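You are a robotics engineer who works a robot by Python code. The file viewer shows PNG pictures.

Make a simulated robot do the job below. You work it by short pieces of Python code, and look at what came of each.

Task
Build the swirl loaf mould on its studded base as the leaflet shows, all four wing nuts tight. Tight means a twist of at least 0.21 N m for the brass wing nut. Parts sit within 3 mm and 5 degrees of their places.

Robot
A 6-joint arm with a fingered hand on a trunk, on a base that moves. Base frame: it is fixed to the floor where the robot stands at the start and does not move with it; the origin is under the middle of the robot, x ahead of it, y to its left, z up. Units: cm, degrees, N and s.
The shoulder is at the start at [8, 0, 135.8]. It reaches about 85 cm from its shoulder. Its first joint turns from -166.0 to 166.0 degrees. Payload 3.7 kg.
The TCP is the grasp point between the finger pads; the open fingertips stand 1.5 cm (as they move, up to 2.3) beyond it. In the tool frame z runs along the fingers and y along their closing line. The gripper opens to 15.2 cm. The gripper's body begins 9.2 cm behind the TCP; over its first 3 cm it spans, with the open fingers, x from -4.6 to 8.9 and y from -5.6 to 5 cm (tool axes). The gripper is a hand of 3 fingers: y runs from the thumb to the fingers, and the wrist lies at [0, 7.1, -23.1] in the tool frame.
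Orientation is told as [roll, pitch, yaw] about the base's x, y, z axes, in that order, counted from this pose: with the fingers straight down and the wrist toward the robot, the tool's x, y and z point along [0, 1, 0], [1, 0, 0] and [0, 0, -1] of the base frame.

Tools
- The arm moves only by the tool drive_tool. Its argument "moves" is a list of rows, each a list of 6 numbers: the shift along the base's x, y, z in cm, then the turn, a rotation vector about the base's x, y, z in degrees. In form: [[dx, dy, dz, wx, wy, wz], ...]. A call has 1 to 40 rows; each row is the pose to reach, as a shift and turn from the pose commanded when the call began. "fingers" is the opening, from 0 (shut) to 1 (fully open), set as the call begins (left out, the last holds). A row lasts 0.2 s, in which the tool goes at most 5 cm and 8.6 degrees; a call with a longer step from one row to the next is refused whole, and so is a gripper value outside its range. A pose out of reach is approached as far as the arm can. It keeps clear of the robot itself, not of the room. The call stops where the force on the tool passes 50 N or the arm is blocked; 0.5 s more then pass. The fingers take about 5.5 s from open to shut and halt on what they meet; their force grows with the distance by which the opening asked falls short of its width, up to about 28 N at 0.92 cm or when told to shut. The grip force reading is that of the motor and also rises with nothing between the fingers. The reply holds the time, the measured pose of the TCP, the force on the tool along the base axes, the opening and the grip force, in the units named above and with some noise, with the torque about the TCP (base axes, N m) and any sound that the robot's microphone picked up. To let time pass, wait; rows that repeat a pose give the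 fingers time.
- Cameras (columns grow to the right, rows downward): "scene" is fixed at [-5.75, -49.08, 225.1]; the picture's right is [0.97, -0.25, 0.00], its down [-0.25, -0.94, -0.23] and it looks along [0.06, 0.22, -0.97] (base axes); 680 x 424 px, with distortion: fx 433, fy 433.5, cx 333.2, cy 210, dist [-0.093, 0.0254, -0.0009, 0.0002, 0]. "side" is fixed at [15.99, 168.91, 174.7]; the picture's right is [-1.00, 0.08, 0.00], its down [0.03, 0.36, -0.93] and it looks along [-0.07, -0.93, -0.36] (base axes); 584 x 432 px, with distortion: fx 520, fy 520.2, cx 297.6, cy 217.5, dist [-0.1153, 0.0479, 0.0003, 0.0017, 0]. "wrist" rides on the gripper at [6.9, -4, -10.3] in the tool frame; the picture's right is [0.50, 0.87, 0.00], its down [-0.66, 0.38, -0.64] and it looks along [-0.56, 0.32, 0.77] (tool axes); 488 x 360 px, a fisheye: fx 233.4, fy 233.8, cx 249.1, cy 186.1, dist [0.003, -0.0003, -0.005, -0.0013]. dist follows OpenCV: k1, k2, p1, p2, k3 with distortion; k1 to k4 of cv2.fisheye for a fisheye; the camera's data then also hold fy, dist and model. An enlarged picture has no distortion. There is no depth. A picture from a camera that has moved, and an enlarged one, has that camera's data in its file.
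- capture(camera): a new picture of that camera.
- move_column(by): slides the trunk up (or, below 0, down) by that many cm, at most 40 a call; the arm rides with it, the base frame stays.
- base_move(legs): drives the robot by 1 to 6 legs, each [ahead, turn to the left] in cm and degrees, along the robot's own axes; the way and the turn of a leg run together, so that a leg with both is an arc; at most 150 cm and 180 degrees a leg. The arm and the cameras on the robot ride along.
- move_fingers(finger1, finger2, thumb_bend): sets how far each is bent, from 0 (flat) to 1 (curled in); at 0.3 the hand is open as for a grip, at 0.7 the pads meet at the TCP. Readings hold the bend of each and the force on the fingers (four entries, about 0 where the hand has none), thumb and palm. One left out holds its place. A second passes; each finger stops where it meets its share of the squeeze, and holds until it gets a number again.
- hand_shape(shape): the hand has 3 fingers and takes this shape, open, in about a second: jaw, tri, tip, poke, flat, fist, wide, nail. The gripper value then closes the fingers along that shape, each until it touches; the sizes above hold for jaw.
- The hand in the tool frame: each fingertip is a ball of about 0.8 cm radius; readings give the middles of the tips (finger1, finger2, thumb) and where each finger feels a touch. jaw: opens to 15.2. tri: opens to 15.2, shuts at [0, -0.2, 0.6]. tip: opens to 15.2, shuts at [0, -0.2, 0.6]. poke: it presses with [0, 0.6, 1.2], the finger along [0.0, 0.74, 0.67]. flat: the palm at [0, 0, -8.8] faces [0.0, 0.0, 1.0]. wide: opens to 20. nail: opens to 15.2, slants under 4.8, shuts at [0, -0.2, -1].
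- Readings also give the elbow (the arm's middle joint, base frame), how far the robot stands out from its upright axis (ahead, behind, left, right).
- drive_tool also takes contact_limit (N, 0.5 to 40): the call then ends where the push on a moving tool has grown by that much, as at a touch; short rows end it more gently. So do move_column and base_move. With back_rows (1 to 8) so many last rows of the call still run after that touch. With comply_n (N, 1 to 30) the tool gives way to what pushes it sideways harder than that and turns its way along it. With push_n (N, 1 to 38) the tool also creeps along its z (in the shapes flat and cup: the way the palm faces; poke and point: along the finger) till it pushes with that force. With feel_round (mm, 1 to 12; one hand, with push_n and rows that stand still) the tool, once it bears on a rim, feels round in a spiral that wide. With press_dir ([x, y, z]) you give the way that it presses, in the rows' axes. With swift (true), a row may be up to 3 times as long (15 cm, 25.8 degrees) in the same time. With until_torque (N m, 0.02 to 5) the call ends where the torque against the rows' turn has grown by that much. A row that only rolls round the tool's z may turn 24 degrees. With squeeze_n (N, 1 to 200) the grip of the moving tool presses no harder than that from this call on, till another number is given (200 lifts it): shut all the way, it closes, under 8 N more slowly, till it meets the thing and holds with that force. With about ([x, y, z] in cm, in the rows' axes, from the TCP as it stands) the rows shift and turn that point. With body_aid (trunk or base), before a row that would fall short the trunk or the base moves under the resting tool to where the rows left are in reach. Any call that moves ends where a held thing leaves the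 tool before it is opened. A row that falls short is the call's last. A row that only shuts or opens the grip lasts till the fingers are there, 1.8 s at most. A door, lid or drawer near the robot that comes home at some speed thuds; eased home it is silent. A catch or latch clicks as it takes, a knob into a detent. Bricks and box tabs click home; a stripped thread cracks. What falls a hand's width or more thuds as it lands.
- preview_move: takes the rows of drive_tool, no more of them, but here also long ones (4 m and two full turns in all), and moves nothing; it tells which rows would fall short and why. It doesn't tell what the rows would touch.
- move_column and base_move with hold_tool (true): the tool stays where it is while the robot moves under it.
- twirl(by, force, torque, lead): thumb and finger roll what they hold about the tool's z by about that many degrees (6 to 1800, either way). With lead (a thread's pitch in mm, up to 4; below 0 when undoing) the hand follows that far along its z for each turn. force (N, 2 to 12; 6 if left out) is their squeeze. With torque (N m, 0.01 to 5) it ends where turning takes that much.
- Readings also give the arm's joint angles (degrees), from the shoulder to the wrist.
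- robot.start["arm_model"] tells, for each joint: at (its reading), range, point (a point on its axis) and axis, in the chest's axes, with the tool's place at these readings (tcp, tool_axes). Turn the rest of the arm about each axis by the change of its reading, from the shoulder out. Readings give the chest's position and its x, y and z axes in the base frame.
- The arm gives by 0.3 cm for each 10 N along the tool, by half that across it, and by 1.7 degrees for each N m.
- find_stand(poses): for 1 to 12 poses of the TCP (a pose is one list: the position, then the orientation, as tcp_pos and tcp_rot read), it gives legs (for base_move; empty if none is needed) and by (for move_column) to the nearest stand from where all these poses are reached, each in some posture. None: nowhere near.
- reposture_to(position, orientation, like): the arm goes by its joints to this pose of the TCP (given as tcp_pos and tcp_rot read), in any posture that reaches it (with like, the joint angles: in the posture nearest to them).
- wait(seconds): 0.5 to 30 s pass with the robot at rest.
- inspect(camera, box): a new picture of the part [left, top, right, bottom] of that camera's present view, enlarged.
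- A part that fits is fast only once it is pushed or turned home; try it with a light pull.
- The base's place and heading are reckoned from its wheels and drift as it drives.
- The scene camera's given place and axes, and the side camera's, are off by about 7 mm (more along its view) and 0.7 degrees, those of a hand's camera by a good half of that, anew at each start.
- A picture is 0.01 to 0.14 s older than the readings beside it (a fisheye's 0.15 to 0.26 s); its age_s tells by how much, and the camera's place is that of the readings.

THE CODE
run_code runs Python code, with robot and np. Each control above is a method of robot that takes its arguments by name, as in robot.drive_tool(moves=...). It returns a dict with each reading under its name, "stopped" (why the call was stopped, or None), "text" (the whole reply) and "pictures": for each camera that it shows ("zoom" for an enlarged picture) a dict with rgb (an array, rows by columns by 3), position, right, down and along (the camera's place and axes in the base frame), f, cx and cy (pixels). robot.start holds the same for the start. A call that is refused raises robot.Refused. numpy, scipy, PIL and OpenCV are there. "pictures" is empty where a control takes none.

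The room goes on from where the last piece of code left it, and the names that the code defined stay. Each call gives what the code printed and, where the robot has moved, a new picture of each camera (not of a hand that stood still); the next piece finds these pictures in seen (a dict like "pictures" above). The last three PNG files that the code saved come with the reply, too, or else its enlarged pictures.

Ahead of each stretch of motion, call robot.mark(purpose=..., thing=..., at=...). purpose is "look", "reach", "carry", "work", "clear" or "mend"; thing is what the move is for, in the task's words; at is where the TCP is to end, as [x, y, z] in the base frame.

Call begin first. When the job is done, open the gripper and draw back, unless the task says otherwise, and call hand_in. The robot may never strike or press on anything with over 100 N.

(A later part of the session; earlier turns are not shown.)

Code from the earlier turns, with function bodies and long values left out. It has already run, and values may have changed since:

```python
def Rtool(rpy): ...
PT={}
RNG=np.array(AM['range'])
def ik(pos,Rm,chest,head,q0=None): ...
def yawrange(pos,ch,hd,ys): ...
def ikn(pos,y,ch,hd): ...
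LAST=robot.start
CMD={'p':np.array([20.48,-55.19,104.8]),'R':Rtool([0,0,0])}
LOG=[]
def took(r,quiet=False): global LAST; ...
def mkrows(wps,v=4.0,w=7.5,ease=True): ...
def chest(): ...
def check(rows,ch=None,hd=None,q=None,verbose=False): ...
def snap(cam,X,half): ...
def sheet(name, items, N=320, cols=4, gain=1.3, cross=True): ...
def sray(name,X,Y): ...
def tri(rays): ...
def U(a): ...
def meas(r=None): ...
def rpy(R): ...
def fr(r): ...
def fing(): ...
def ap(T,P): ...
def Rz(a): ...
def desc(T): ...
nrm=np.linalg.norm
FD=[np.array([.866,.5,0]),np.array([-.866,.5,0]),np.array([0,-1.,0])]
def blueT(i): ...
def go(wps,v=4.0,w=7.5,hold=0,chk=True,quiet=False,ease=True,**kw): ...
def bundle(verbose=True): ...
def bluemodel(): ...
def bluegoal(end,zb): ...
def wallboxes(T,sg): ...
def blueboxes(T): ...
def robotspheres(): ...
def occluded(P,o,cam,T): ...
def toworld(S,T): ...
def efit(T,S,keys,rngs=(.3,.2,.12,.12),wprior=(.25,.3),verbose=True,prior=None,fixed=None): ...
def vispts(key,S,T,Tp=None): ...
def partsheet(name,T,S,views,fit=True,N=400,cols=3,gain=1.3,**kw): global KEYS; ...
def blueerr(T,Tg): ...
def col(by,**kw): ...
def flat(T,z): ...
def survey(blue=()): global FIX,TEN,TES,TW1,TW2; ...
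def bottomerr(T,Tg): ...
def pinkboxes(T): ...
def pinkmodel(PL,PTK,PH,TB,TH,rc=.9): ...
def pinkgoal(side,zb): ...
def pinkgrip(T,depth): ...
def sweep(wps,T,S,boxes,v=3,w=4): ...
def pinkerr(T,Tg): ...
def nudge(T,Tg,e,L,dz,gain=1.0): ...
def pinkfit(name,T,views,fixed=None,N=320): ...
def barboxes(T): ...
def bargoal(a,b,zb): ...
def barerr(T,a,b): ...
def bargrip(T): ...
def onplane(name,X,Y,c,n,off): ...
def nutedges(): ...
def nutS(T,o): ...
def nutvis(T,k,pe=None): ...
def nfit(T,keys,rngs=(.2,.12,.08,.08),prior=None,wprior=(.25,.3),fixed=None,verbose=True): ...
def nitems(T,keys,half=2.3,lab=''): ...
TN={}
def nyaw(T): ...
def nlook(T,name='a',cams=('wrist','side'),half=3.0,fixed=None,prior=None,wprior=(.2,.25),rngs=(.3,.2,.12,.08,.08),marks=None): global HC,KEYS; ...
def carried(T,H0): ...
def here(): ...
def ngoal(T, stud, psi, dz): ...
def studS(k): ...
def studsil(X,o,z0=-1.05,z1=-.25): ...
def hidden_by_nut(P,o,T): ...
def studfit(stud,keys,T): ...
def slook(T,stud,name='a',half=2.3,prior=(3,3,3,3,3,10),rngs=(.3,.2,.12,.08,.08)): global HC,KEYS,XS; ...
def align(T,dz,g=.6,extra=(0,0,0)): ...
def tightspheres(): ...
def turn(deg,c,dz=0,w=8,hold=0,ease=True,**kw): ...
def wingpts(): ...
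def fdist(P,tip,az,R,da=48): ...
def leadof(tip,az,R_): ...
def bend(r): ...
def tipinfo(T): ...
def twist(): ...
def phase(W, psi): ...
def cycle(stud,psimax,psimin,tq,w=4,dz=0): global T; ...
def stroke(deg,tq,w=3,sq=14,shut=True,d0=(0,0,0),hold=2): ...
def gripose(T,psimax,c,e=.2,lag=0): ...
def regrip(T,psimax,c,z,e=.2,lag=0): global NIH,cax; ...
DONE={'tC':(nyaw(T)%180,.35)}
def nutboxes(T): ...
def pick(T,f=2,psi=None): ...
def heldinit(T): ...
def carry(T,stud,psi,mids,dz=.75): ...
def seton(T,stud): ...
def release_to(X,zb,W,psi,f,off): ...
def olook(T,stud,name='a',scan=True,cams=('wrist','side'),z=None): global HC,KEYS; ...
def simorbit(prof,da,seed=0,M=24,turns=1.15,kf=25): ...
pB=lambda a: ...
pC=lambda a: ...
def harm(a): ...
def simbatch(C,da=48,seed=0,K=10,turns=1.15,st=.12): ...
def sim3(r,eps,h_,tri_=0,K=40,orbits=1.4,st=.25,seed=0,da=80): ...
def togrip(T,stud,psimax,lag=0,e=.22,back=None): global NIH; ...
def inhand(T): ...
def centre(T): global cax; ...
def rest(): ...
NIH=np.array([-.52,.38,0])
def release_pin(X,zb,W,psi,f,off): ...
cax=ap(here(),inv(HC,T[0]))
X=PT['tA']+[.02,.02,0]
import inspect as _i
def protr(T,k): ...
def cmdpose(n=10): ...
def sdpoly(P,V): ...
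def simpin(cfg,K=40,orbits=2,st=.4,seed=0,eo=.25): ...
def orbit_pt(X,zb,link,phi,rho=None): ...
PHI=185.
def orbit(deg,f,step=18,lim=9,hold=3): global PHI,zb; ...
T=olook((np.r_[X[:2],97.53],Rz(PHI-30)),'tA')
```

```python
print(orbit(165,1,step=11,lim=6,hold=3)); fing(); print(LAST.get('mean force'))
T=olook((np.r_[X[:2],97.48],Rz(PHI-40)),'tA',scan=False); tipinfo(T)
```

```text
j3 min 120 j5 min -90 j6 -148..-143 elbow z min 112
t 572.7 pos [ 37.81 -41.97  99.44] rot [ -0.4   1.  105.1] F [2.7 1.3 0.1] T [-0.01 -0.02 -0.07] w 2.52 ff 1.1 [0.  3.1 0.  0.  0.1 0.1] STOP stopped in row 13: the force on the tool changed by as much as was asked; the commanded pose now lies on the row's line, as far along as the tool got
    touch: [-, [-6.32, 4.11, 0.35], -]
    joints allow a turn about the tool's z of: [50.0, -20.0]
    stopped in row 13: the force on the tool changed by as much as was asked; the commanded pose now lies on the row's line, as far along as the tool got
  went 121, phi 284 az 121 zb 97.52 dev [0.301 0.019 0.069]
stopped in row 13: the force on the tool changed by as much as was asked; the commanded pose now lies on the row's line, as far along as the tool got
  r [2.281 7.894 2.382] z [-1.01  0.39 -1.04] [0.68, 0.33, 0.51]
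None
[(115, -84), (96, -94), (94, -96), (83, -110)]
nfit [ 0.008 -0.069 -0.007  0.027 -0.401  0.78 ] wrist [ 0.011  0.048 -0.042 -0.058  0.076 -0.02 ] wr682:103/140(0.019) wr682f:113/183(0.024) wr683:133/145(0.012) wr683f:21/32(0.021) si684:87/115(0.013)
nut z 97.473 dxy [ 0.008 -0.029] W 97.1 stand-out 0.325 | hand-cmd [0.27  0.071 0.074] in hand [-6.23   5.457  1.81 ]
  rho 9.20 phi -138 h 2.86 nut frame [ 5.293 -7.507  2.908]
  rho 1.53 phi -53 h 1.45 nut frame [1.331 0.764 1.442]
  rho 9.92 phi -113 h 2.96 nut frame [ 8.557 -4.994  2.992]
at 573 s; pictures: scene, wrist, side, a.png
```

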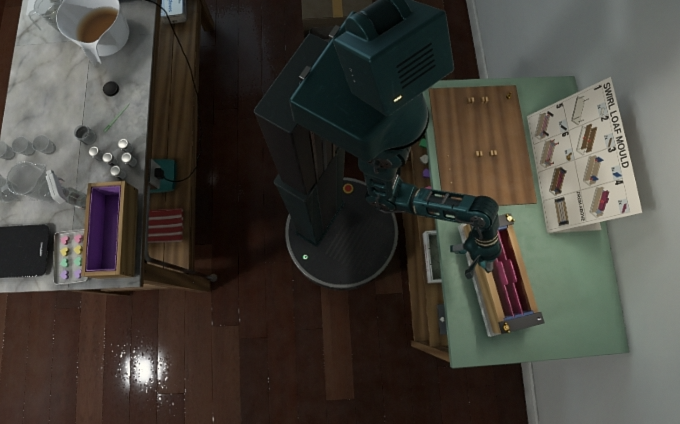

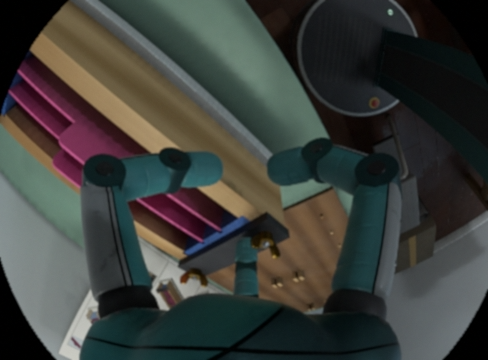

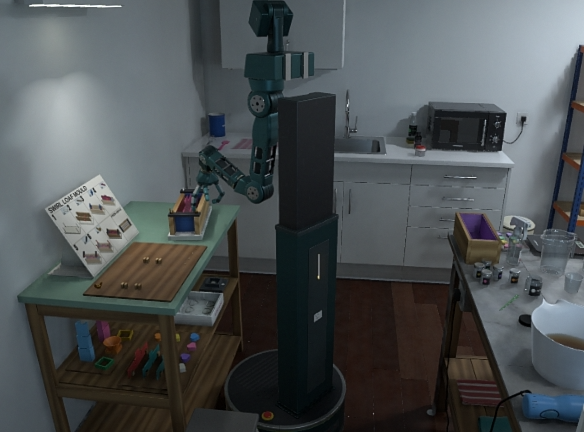

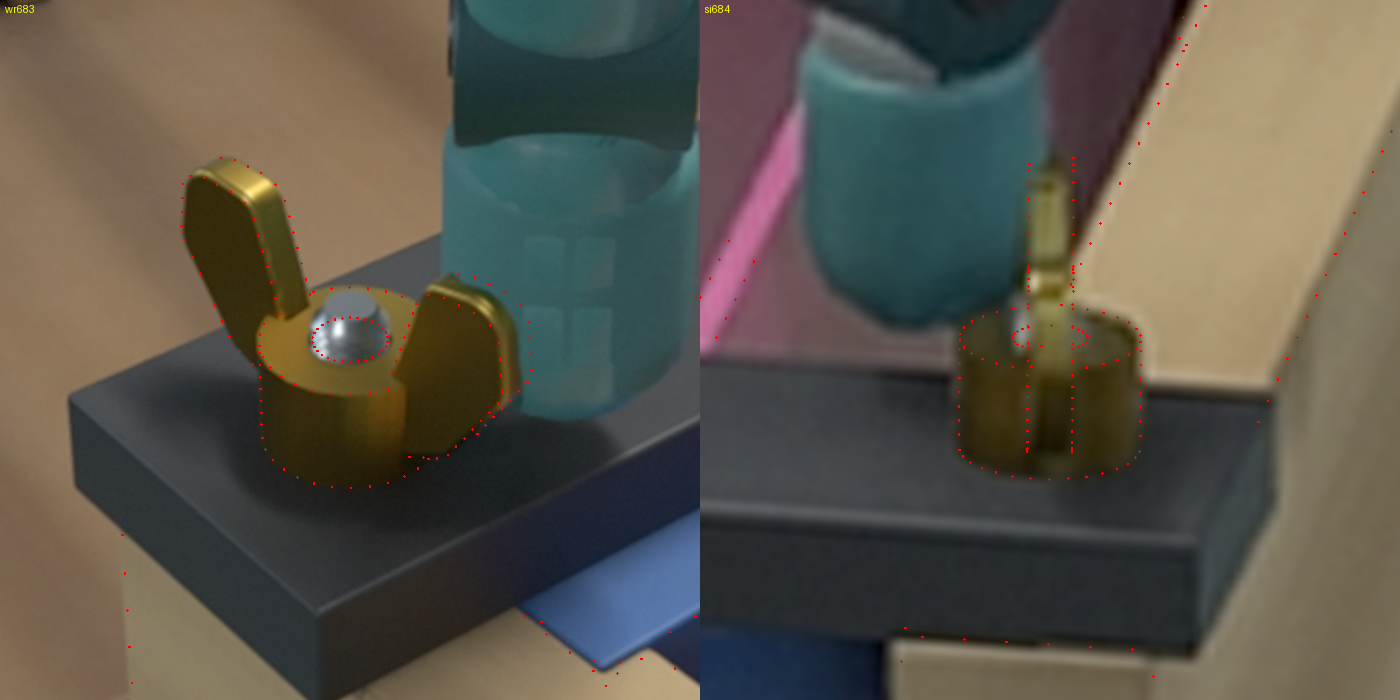

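```python
robot.mark(purpose='reach',thing='brass wing nut',at=[42.35,-35.05,97.5])
T=(np.r_[X[:2],97.5],Rz(97.))
T,psi=togrip(T,'tA',140,lag=0,e=.25,back=(.8,.45,0)); print(psi,NIH)
for lo in(75,68,62,56,50):
    print(lo,robot.preview_move(moves=[[0,0,-.2,0,0,lo-psi]])['text'].split('\n')[0])
```

```text
j3 min 121 j5 min -94 j6 -156..-145 elbow z min 112
t 575.9 pos [ 42.65 -35.21 101.5 ] rot [ -0.1   0.3 127.7] F [-0.4  0.6  0.1] T [ 0.02 -0.01  0.02] w 2.98 ff 0.0 [0.  0.  0.1 0.  0.  0.1]  
    mean force: [0.28, 0.07, 0.04]
    joints allow a turn about the tool's z of: [50.0, -10.0]
  dev [ 0.096 -0.179  0.066] [-0.166 -0.248  0.765]
  r [2.281 2.468 2.37 ] z [-1.01 -1.05 -1.03] [0.68, 0.67, 0.54]
[(120, 95), (119, 95), (119, 95), (119, 95)]
nfit [ 0.017 -0.107 -0.046  0.064  0.072 -0.066] wrist [ 0.076  0.033 -0.034 -0.194  0.191  0.103] wr685:81/134(0.023) wr685f:177/250(0.017) wr686:118/141(0.015) wr686f:38/52(0.018) si687:81/121(0.017)
nut z 97.474 dxy [ 0.017 -0.067] W 94.6 stand-out 0.3 | hand-cmd [ 0.024  0.035 -0.146] in hand [0.252 0.255 3.845]
psi 124.59615595761034 single 0
  j3 min 118 j5 min -90 j6 -155..-150 elbow z min 112
t 578.0 pos [ 42.69 -34.77  97.66] rot [ -0.1   0.3 125.5] F [-0.9 -0.1  0.2] T [-0.05 -0.02  0.  ] w 2.98 ff 0.1 [0.1 0.  0.  0.1 0.  0. ]  
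    mean force: [-0.17, 0.27, 0.06]
    joints allow a turn about the tool's z of: [60.0, -20.0]
  dev [0.021 0.234 0.047] [-0.195 -0.229  0.961]
[(122, 94), (121, 94), (120, 94), (120, 94)]
nfit [ 0.013 -0.072 -0.031  0.116 -0.055 -0.267] wrist [-0.133 -0.14   0.136 -0.006  0.258 -0.447] wr688:80/117(0.021) wr688f:140/210(0.021) wr689:116/133(0.014) wr689f:49/52(0.016) si690:69/117(0.022)
nut z 97.489 dxy [ 0.013 -0.032] W 94.0 stand-out 0.32 | hand-cmd [-0.139  0.195  0.089] in hand [ 0.213 -0.155  0.22 ]
124.59615595761034 [0.217 0.125 0.   ]
75 every row is in reach
68 every row is in reach
62 every row is in reach
56 would fall short: row 1 (row 1: joint 5 at its end (1 is at the shoulder); short by 0.1 cm and 6.0 degrees; no clear posture reaches the last pose from here; it does with the base -10.0 cm ahead and 0.0 to the left; it does with the tool turned by [3.0, -15.0, 0.0] degrees about the base axes; with body_aid the robot looks for a place from which the rows are in reach)
50 would fall short: row 1 (row 1: joint 5 at its end (1 is at the shoulder); short by 0.2 cm and 11.0 degrees; no clear posture reaches the last pose from here; it does with the base -10.0 cm ahead and 0.0 to the left; it does with the tool turned by [2.0, -15.0, 0.0] degrees about the base axes; with body_aid the robot looks for a place from which the rows are in reach)
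at 578 s; pictures: scene, wrist, side, b.png, a.png
```

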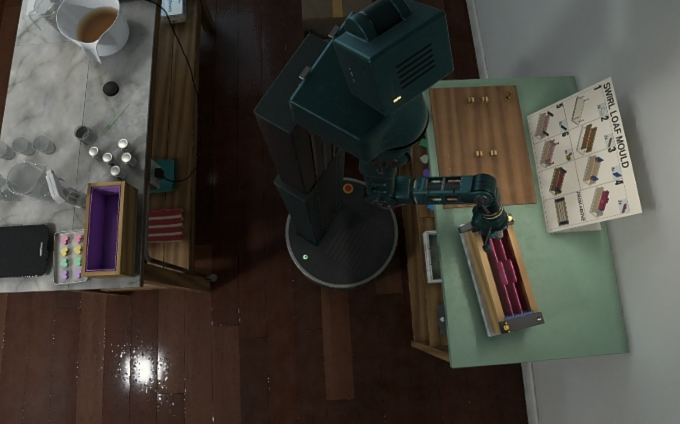

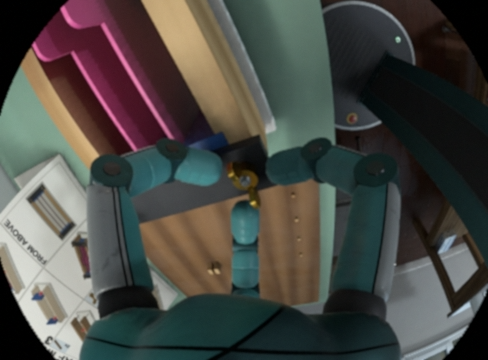

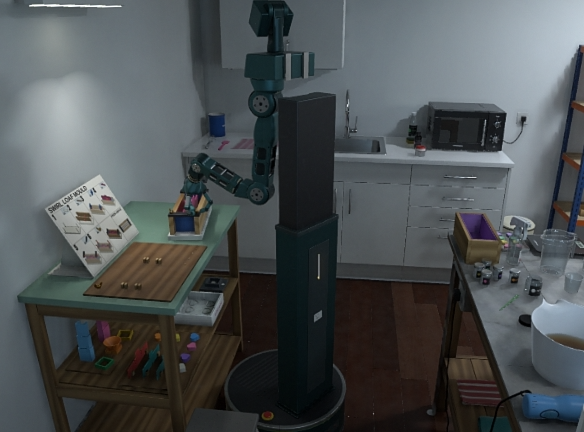

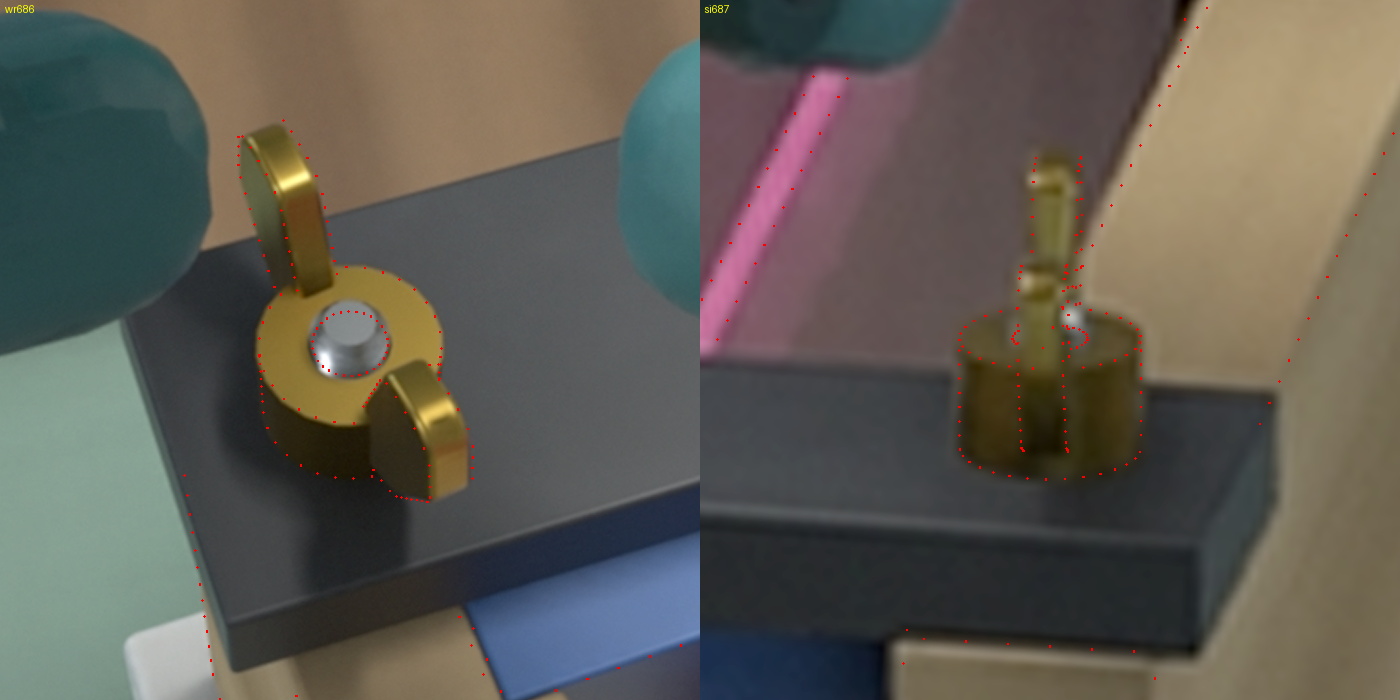

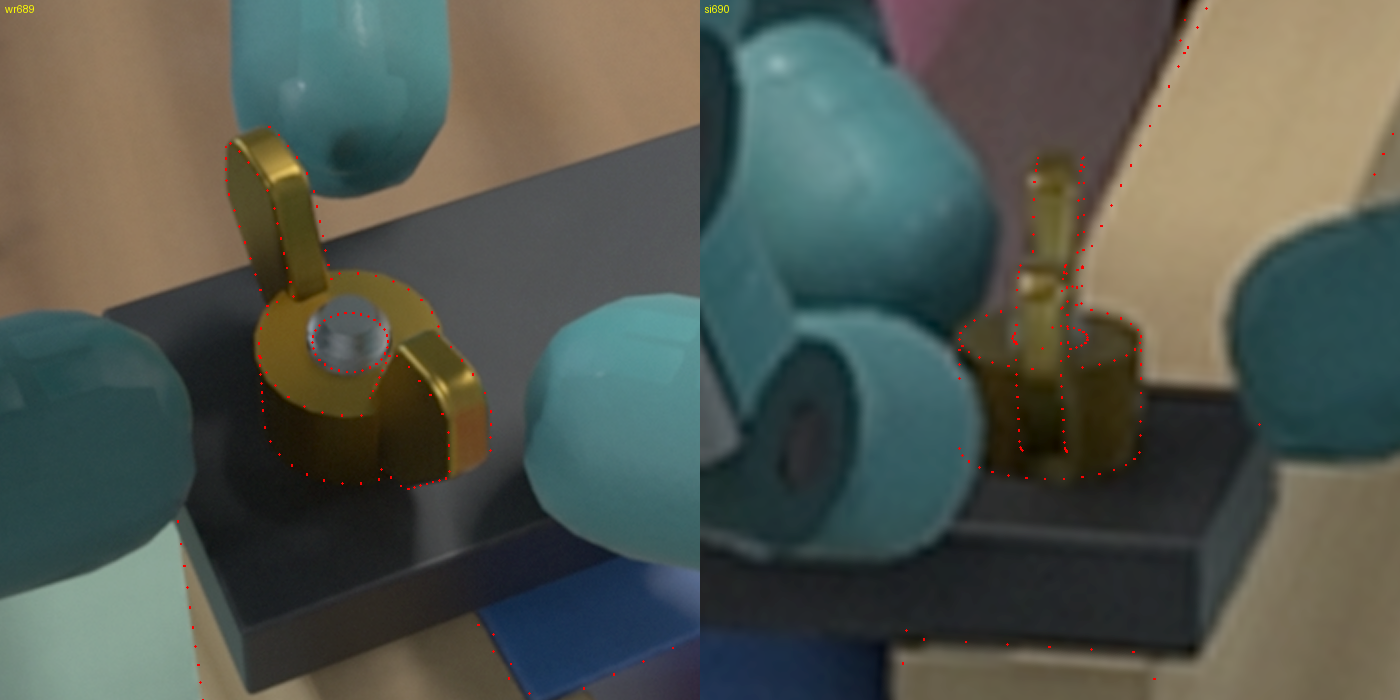

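```python
p_,R_,A_=cmdpose(); print(p_,rpy(R_),CMD['p'])
CMD['R']=Rtool([0,0,125.3]); CMD['p']=p_
d=centre(T); CS=cax.copy(); d[2]=97.36-meas()[0][2]; print(d,CS,inhand(T))
robot.mark(purpose='work',thing='brass wing nut',at=(CMD['p']+d).round(2).tolist())
a=stroke(-60,.33,w=2.2,sq=18,d0=d,hold=3); print(LAST.get('mean force'))
T=olook((T[0],Rz(nyaw(T)+a+10)),'tA',scan=False,z=97.5)
```

```text
[ 42.506 -34.937  97.538] [  0.563   0.304 125.375] [ 42.58  -35.029  97.62 ]
  centre [ 0.169 -0.218  0.   ]
[ 0.169 -0.218 -0.307] [ 42.427 -35.178  97.538] [ 0.203 -0.151  0.237]
  j3 min 105 j5 min -113 j6 -149..-101 elbow z min 112
t 588.1 pos [ 42.78 -35.42  97.22] rot [ 0.1  0.4 66. ] F [ 2.8 -1.8 -0.2] T [0.04 0.13 0.25] w 0.88 ff 18.4 [21.5 10.2  0.   0.  21.8  0. ]  
    mean force: [3.97, -0.7, 0.19]
    touch: [[1.06, 0.52, -0.57], [-0.01, 0.49, -0.44], [0.49, -0.94, -0.92]]
    joints allow a turn about the tool's z of: [0.0, -70.0]
  r [1.816 0.882 1.09 ] z [-1.04 -1.03 -1.05] [0.71, 0.75, 0.92]
  turned -60.0 twist 0.257 dev [ 0.198 -0.056  0.03 ]
[3.97, -0.7, 0.19]
[(95, 59), (93, 59), (90, 59), (88, 59)]
nfit [ 0.007 -0.092 -0.036  0.033 -0.066  0.328] wrist [ 0.027 -0.053 -0.159 -0.017 -0.14  -0.042] wr691:53/90(0.026) wr691f:117/211(0.025) wr692:93/113(0.016) wr692f:42/57(0.022) si693:49/64(0.017)
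nut z 97.464 dxy [ 0.007 -0.052] W 59.0 stand-out 0.325 | hand-cmd [ 0.309 -0.056 -0.019] in hand [ 0.621  0.088 -0.254]
at 588 s; pictures: scene, wrist, side, a.png
```

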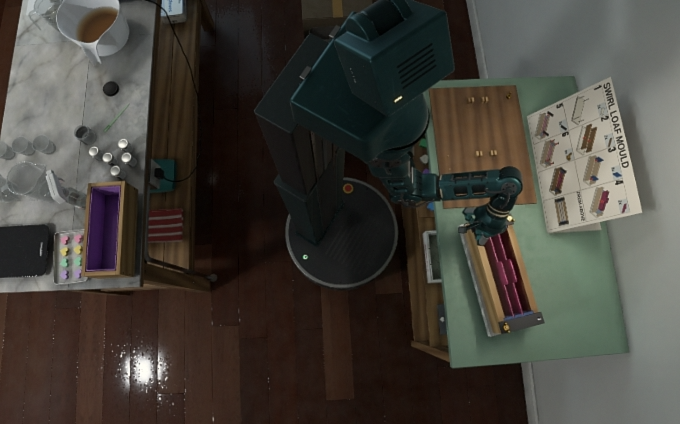

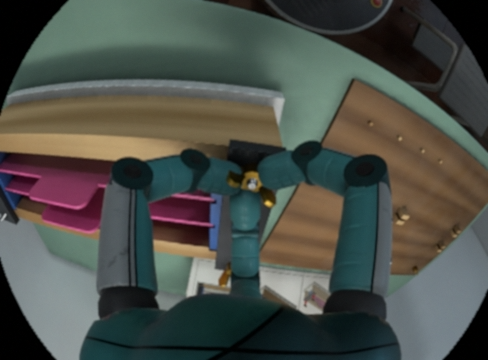

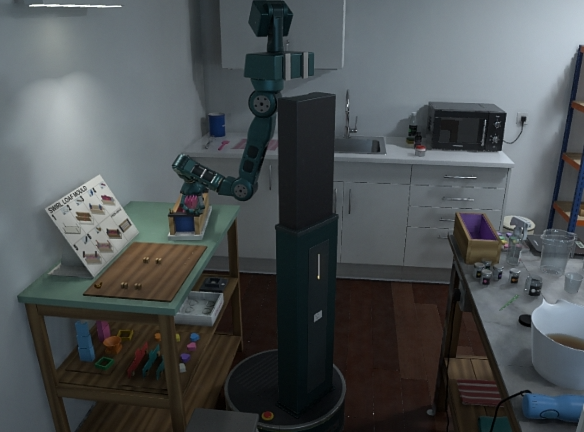

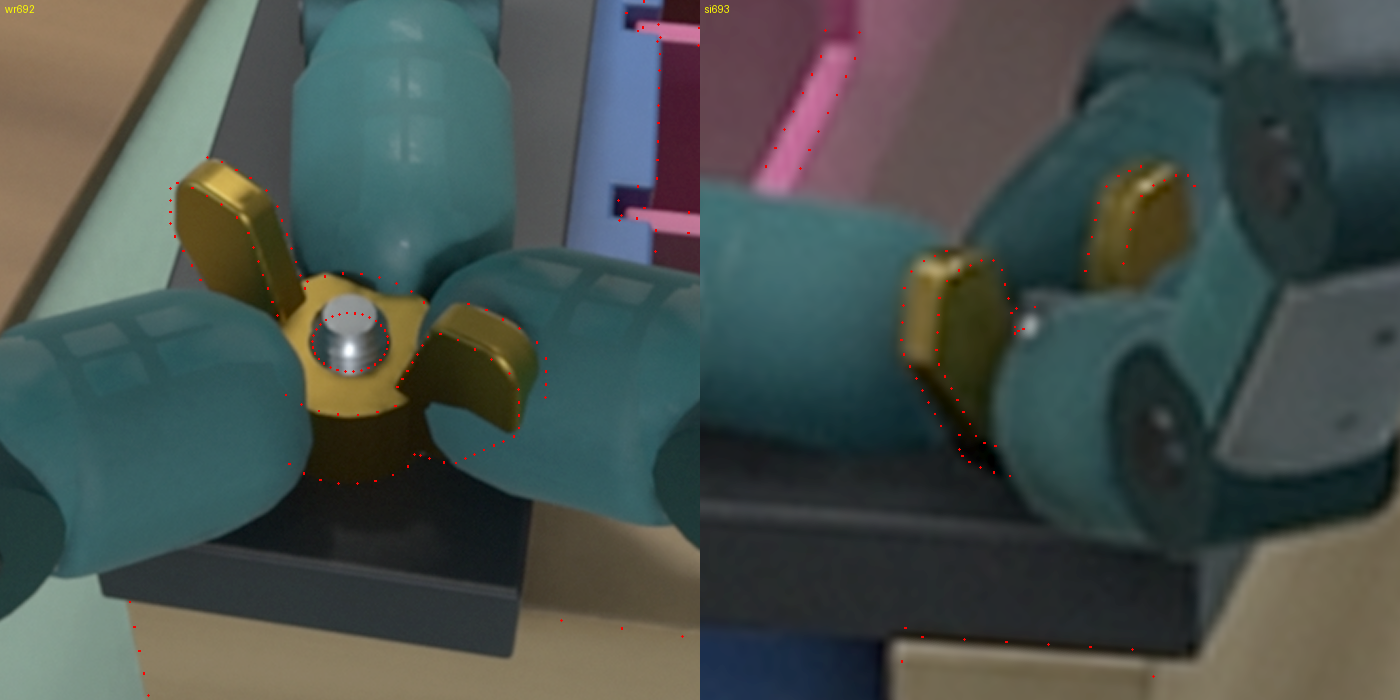

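```python
for i in range(8):
    r_=robot.capture(camera='wrist'); print(r_.get('clock'),r_.get('wrist_torque'),r_.get('force'))
```

```text
None None None
None None None
None None None
None None None
None None None
None None None
None None None
None None None
at 588 s; pictures: none, as the robot has not moved
```

```python
psi=regrip((T[0],Rz(60.)),142,CS,97.33,e=.42,lag=13); print(psi)
T=olook(T,'tA',scan=False,z=97.5); print(inhand(T))
```

```text
j3 min 107 j5 min -111 j6 -164..-104 elbow z min 112
t 593.1 pos [ 42.13 -34.92  97.58] rot [ -0.2   0.5 137. ] F [-0.5  0.2  0.2] T [0.03 0.02 0.01] w 3.58 ff 0.1 [0.1 0.  0.  0.  0.  0.1]  
    mean force: [0.05, -0.02, -0.1]
    joints allow a turn about the tool's z of: [70.0, 0.0]
  r [2.636 2.666 2.68 ] z [-0.95 -0.99 -0.98] [0.66, 0.66, 0.52]
  single finger 2 want in hand [-0.094 -0.409  0.   ] dev [0.047 0.029 0.016]
137.0
[(120, 60), (119, 60), (119, 60), (95, 66)]
nfit [ 0.027 -0.102 -0.026  0.067  0.015  0.008] wrist [-0.078 -0.1   -0.041 -0.034  0.245 -0.038] wr694:88/111(0.015) wr694f:140/209(0.018) wr695:118/128(0.011) wr695f:29/42(0.013) si696:63/84(0.011)
nut z 97.474 dxy [ 0.027 -0.062] W 59.9 stand-out 0.295 | hand-cmd [ 0.075  0.014 -0.036] in hand [-0.042 -0.277  0.072]
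[-0.109 -0.249  0.166]
at 593 s; pictures: scene, wrist, side, a.png
```

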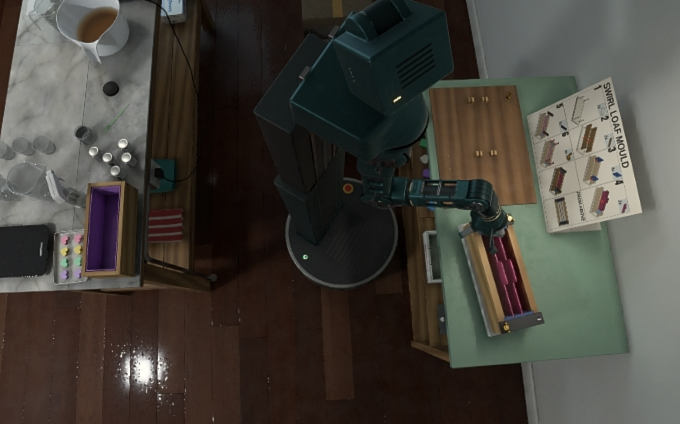

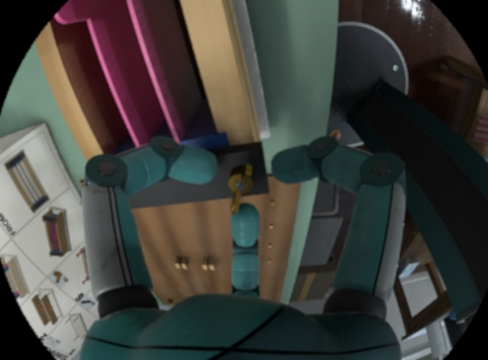

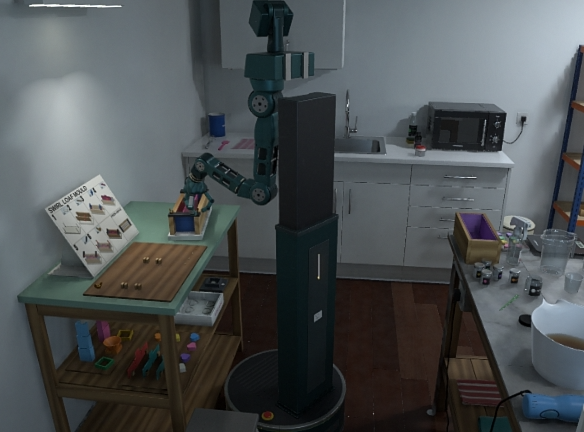

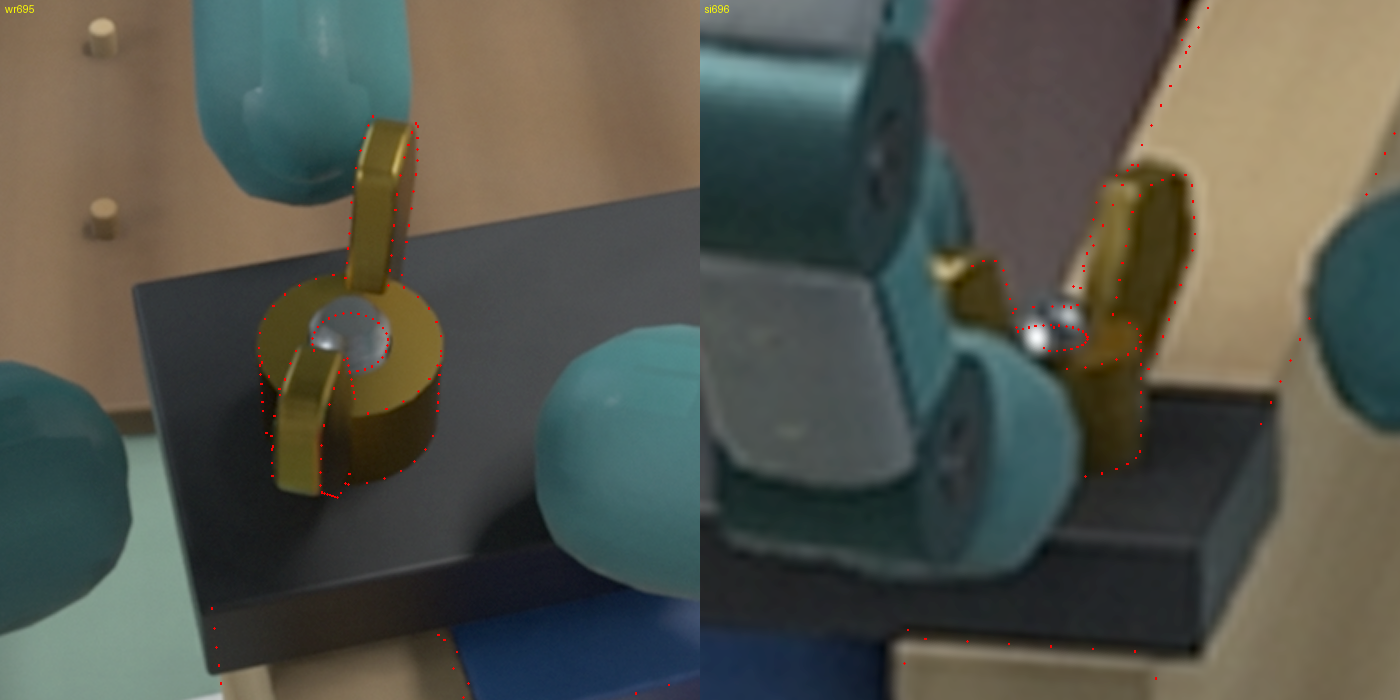

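```python
d=centre(T); d[2]=97.35-meas()[0][2]
a=stroke(-36,.36,w=2,sq=18,d0=d,hold=3); print(LAST.get('mean force')); tw=rest()
T=olook((T[0],Rz(nyaw(T)+a+20)),'tA',scan=False,z=97.5)
```

```text
centre [-0.107  0.119  0.   ]
  j3 min 115 j5 min -94 j6 -161..-128 elbow z min 112
t 601.2 pos [ 41.84 -34.52  97.34] rot [  0.    0.2 101.4] F [-6.8  3.6  0.7] T [-0.07 -0.1   0.34] w 1.16 ff 18.3 [ 7.9 27.8  0.1  0.  19.3  0. ]  
    mean force: [-6.4, 4.0, -0.27]
    touch: [[0.34, -0.28, -0.67], [-1.27, 0.25, -0.91], [-0.26, -1.35, -0.83]]
    joints allow a turn about the tool's z of: [30.0, -40.0]
  r [0.694 1.258 1.71 ] z [-1.09 -1.15 -0.97] [0.76, 0.74, 0.56]
  turned -36.0 twist 0.358 dev [-0.277  0.2    0.028]
[-6.4, 4.0, -0.27]
  at rest [0.358 0.335] [-5.96, 4.31, -0.19] []
[(73, 42), (73, 42), (70, 51), (67, 50)]
nfit [ 0.035 -0.044 -0.031 -0.057  0.075  0.23 ] wrist [-0.118 -0.03   0.072 -0.307  0.183 -0.245] wr697:38/71(0.028) wr697f:134/184(0.014) wr698:60/86(0.019) wr698f:16/22(0.025) si699:31/44(0.022)
nut z 97.469 dxy [ 0.035 -0.004] W 41.8 stand-out 0.215 | hand-cmd [-0.333  0.102  0.058] in hand [-0.457 -0.583 -0.074]
at 602 s; pictures: scene, wrist, side, a.png
```

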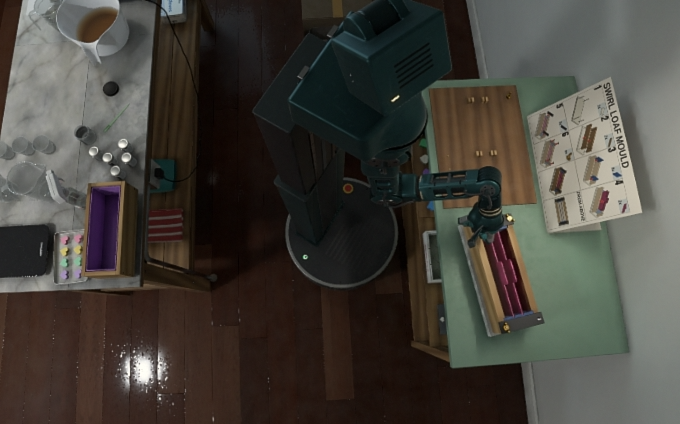

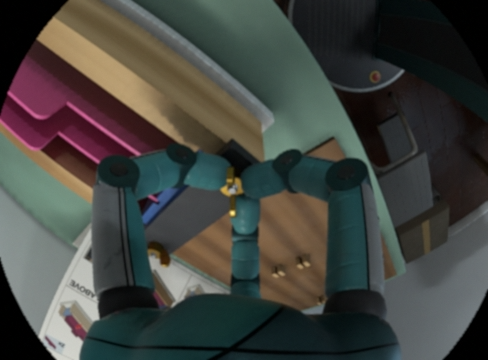

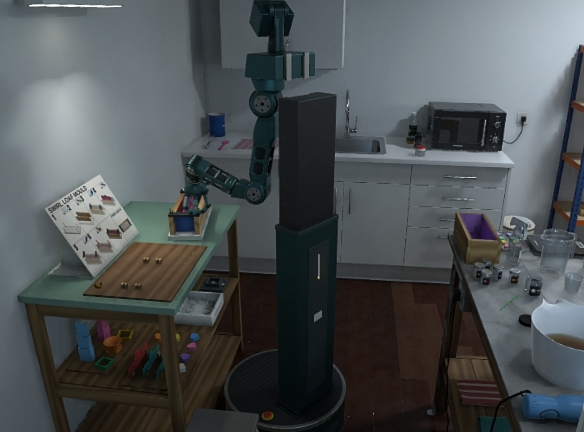

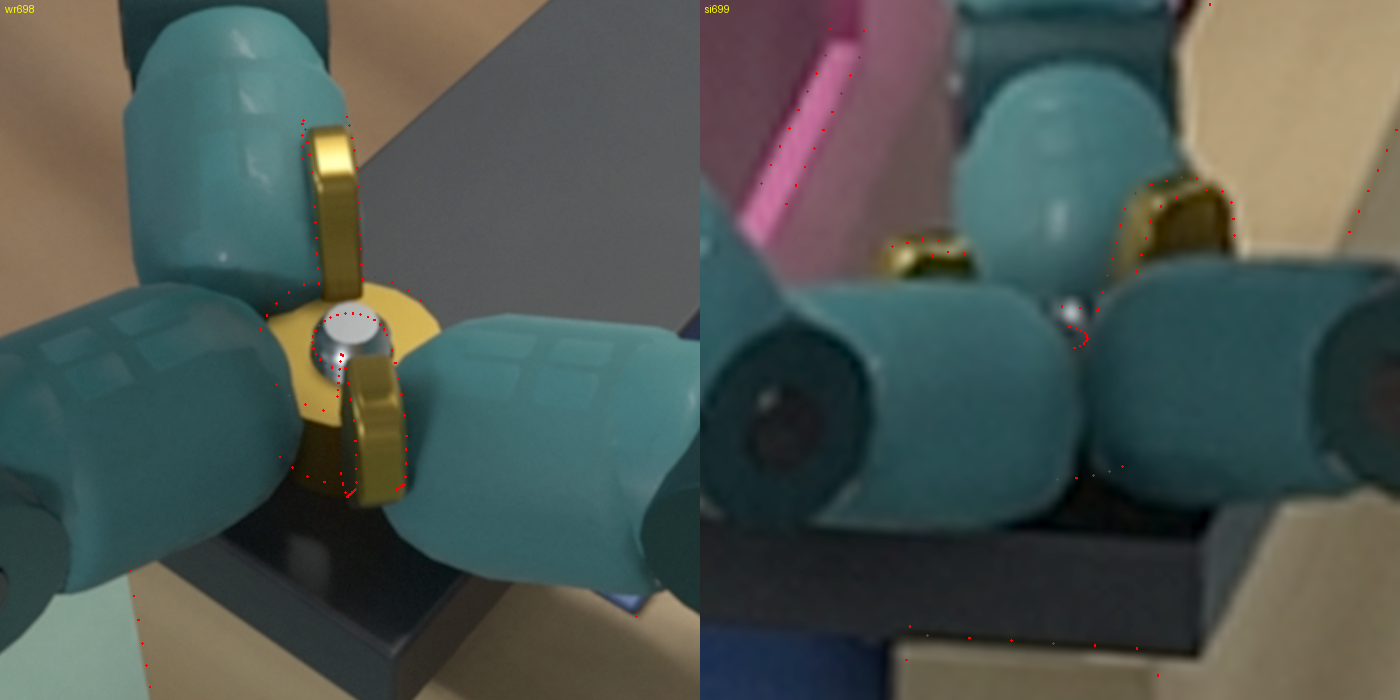

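```python
DONE['tA']=(T,tw) if isinstance(list(DONE.values())[0],tuple) else tw
print(DONE.keys()); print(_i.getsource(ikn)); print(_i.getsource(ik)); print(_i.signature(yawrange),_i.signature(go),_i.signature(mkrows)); print(RNG); print(TN['n4'][0],nyaw(TN['n4']))
c_,h_=chest()
for zt in(112,116,120,124,128,132):
    out=[]
    for ps in(130,141.6,150,170,180,186,192,196,201.6):
        q,e,pts=ik(np.r_[TN['n4'][0][:2],86.55],Rtool([0,0,ps]),np.r_[c_[:2],zt],h_,np.array([-50,20,0,40,0,-50,-150.]))
        out.append('%.0f:%.2f'%(ps,e))
    print(zt,out,q.round())
```

```text
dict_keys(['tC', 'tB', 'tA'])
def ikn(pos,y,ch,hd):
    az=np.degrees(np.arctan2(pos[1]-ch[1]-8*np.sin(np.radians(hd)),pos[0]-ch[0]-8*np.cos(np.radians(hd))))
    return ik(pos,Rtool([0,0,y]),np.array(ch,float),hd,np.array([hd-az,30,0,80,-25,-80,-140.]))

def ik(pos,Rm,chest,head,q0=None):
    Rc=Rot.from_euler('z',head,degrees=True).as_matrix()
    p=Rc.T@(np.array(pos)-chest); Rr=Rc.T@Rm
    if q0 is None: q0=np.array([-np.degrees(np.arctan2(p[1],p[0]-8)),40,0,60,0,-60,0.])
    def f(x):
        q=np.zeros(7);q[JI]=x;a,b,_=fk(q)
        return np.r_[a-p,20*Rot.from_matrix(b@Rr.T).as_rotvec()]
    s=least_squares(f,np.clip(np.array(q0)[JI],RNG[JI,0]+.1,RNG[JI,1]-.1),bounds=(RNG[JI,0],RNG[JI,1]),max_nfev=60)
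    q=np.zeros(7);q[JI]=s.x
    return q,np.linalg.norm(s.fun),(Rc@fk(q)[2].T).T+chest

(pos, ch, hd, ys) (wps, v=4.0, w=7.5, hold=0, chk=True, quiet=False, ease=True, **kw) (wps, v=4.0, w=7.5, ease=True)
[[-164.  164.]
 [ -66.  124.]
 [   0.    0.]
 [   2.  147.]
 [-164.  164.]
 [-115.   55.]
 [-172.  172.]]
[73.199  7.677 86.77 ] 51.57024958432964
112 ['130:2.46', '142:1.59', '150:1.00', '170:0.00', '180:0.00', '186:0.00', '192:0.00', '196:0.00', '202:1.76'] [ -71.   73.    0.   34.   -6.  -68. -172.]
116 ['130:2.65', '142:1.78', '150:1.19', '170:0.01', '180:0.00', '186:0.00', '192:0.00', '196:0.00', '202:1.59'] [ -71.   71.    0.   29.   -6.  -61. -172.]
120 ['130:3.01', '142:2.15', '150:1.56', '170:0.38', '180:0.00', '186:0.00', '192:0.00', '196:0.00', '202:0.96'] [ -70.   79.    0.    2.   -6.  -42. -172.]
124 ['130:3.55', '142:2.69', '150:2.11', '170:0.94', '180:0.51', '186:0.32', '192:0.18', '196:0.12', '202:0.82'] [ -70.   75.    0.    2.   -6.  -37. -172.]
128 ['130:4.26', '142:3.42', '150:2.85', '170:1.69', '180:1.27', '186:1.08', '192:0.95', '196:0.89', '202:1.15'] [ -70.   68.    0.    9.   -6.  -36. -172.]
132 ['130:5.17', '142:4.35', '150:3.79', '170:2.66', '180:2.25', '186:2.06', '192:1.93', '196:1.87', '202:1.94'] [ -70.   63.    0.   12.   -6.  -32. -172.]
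at 602 s; pictures: none, as the robot has not moved
```

```python
Xn=TN['n4'][0]
sheet('a',[('n4','scene',np.array([80,-5,95.]),22),('n4','side',np.array([78,-3,97.]),22)],N=700,cols=2,cross=False)
ks=[snap(c,ap(TN['n4'],(0,0,.8)),2.5) for c in('scene','side')]; T1=nfit(TN['n4'],ks,prior=[.5,.5,.02,.01,.01,10]); print(desc(T1)); sheet('b',nitems(T1,ks,3),N=500,cols=2)
```

```text
nfit [ 0.002 -0.    -0.017 -0.     0.     0.084] wrist [0. 0. 0. 0. 0. 0.] sc702:111/141(0.014) si703:131/148(0.013)
pos [73.201  7.677 86.754] roll -0.00 pitch 0.00 yaw 51.65
at 602 s; pictures: a.png, b.png
```

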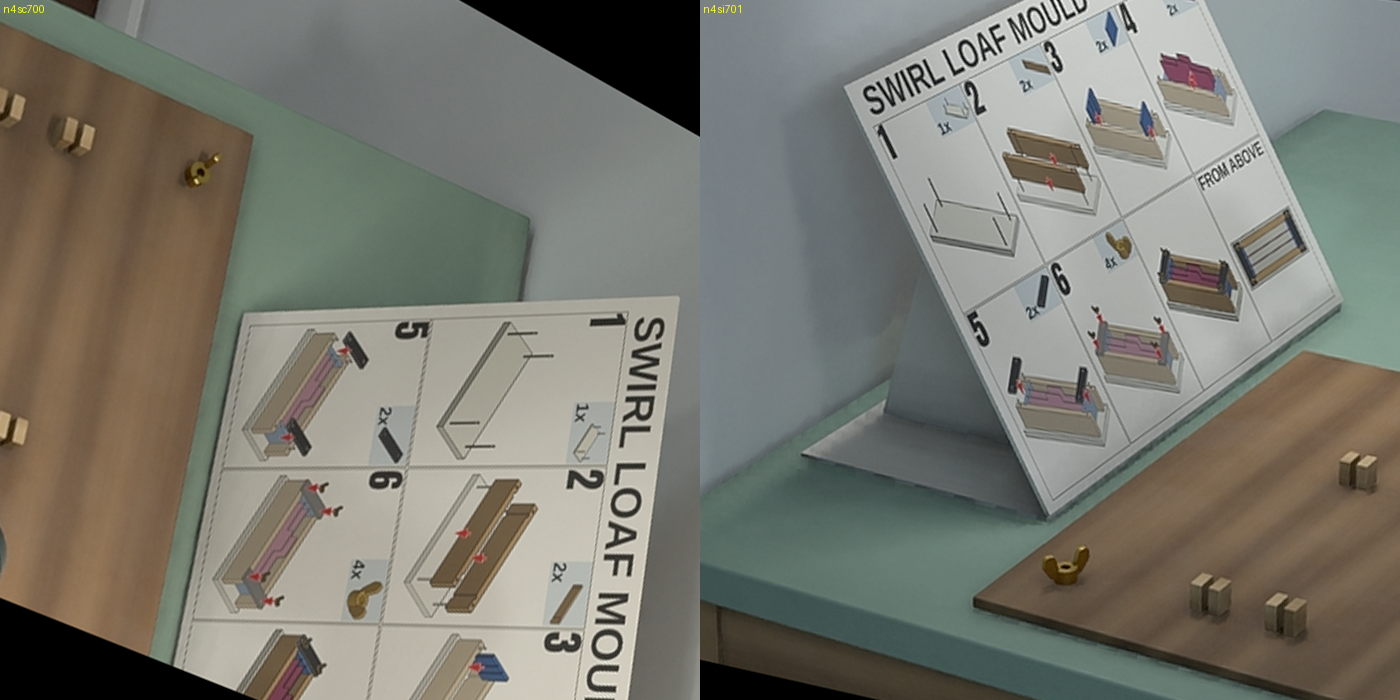

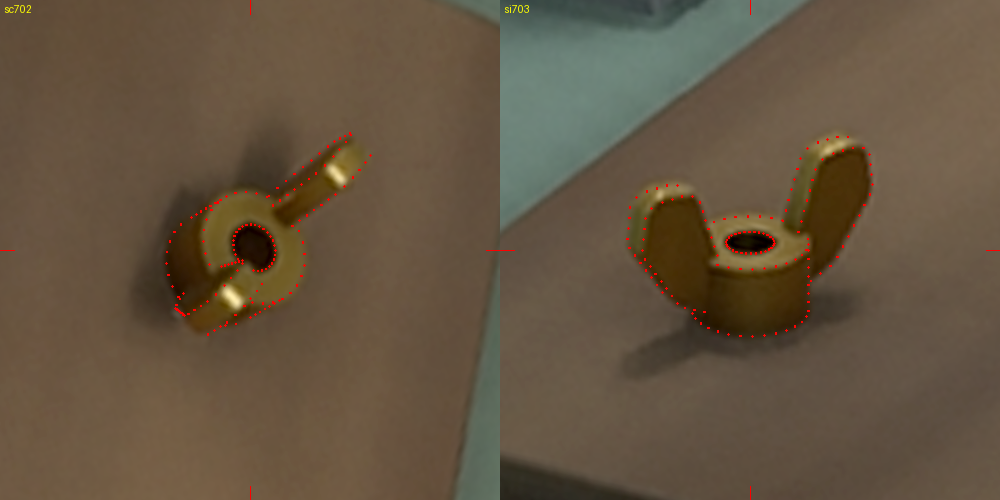

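```python
LT=tri([sray('a',679,296),sray('a',846,87)]); LB=tri([sray('a',244,312),sray('a',1052,514)]); print(LT,LB)
c_,h_=chest(); XD=PT['tD']
for zt in(116,122,128,134,140,146):
    g=[ps for ps in range(20,150,5) if ikn(np.r_[XD[:2],97.3],ps,np.r_[c_[:2],zt],h_)[1]<.02]
    o=[ps for ps in range(80,135,4) if max(ikn(XD+1.7*U(ph)-7.5*U(ps-60)+[0,0,.7],ps,np.r_[c_[:2],zt],h_)[1] for ph in range(0,360,90))<.02]
    q,e,pts=ikn(np.r_[XD[:2],97.3],100,np.r_[c_[:2],zt],h_); print(zt,g[:1],g[-1:],'orbit',o[:1],o[-1:],q.round(),pts[3].round())
```

```text
(array([ 91.945,  -3.939, 112.573]), [0.085, 0.085]) (array([77.148, -0.901, 86.669]), [0.036, 0.036])
116 [55] [115] orbit [80] [112] [   1.   68.    0.   61.  -21.  -94. -155.] [ 35. -43. 107.]
122 [50] [120] orbit [80] [112] [   1.   62.    0.   62.  -20.  -88. -153.] [ 34. -42. 109.]
128 [55] [120] orbit [80] [112] [   1.   56.    0.   59.  -21.  -81. -150.] [ 33. -41. 112.]
134 [65] [120] orbit [80] [112] [   1.   53.    0.   54.  -21.  -73. -147.] [ 32. -40. 116.]
140 [80] [120] orbit [80] [112] [   1.   52.    0.   42.  -23.  -61. -142.] [ 32. -40. 122.]
146 [110] [120] orbit [80] [84] [   1.   59.    0.   13.  -32.  -41. -129.] [ 34. -41. 132.]
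at 602 s; pictures: none, as the robot has not moved
```

```python
psi=196; G=TN['n4'][0]-.24*U(psi-60); G[2]=86.6; p=CMD['p']; by=117.5-LAST['chest position'][2]
WPS=[([47,-27,105],118),([62,-5,113.5],165),(G+[0,0,2.7-by],psi)]
rows=np.vstack([[-.15,.1,1.2,0,0,0],[-.15,.1,2.7,0,0,0]]); CMD['p']=p+rows[-1][:3]; r2=mkrows(WPS,4.4,7.6); r2[:,:3]+=rows[-1][:3]; CMD['p']=p; rows=np.vstack([rows,r2])
ok=check(rows); txt=robot.preview_move(moves=rows.round(4).tolist())['text']; print(len(rows),ok,txt)
if ok and txt.startswith('every'):
    robot.mark(purpose='clear',thing='brass wing nut',at=(p+[0,0,3]).round(2).tolist())
    go([(CMD['p'],None)],fingers=fr(2.7),chk=False); fing()
    robot.mark(purpose='reach',thing='brass wing nut',at=G.round(2).tolist())
    took(robot.drive_tool(moves=rows.round(4).tolist(),fingers=fr(2.35))); assert not LAST['stopped']; CMD['p']=WPS[-1][0]; CMD['R']=Rtool([0,0,psi]); print(meas()[0]-CMD['p']); fing()
    if nrm(meas()[0]-CMD['p'])<.8:
        col(by); print(meas()[0]-CMD['p'],LAST['chest position'])
        T=nlook(TN['n4'],prior=[.01,.01,.01,.01,.01,5],wprior=(.5,.4),rngs=(.45,.3,.2,.12,.08))
```

```text
j3 min 37 j5 min -107 j6 -172..-130 elbow z min 112
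15 True every row is in reach
fingertips at the last pose, as now bent (base frame): [[73.2, 6.9, 118.7], [72.5, 8.4, 118.7], [75.1, 8.0, 118.6]]
t 604.3 pos [ 42.01 -34.63  97.28] rot [ -0.3   0.4 102.3] F [ 0.7 -0.2  0.3] T [ 0.02 -0.02 -0.02] w 3.92 ff 0.1 [0.1 0.1 0.  0.1 0.3 0. ]  
    mean force: [-1.37, 0.15, -0.06]
    touch: [-, -, [-0.49, -2.26, -0.19]]
    joints allow a turn about the tool's z of: [30.0, -40.0]
  dev [-0.153  0.159 -0.04 ] [-0.312 -0.364  1.323]
  r [2.553 2.998 2.83 ] z [-1.   -1.   -1.01] [0.65, 0.64, 0.51]
t 608.0 pos [ 73.39   7.61 117.71] rot [   0.     0.2 -163.7] F [-0.3 -0.9  0.2] T [0.01 0.04 0.  ] w 3.04 ff 0.0 [0.  0.1 0.  0.1 0.  0. ]  
    joints allow a turn about the tool's z of: [30.0, 0.0]
[-0.007  0.085  0.115]
  r [2.378 2.394 2.4  ] z [-1.1  -0.94 -1.02] [0.68, 0.68, 0.53]
t 611.5 pos [73.5   7.41 89.5 ] rot [  -0.1    0.3 -163.8] F [ 0.2 -0.2  0. ] T [0.   0.01 0.02] w 3.04 ff 0.1 [0. 0. 0. 0. 0. 0.]  
[ 0.097 -0.135  0.147] [7.08, -13.08, 117.36]
nfit [ 0.001  0.005 -0.009 -0.001  0.    -0.188] wrist [ 0.042  0.175  0.006  0.034 -0.056  0.006] wr704:124/132(0.012) si705:105/124(0.009)
nut [73.2    7.682 86.761] axis tilt xy [0. 0.] yaw 51.4
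hand [73.431  7.617 89.557] [  -0.04     0.347 -163.871] nut in hand [-0.124  0.222  2.795] tilt in hand [-0.  -0.3]
at 612 s; pictures: scene, wrist, side, a.png
```

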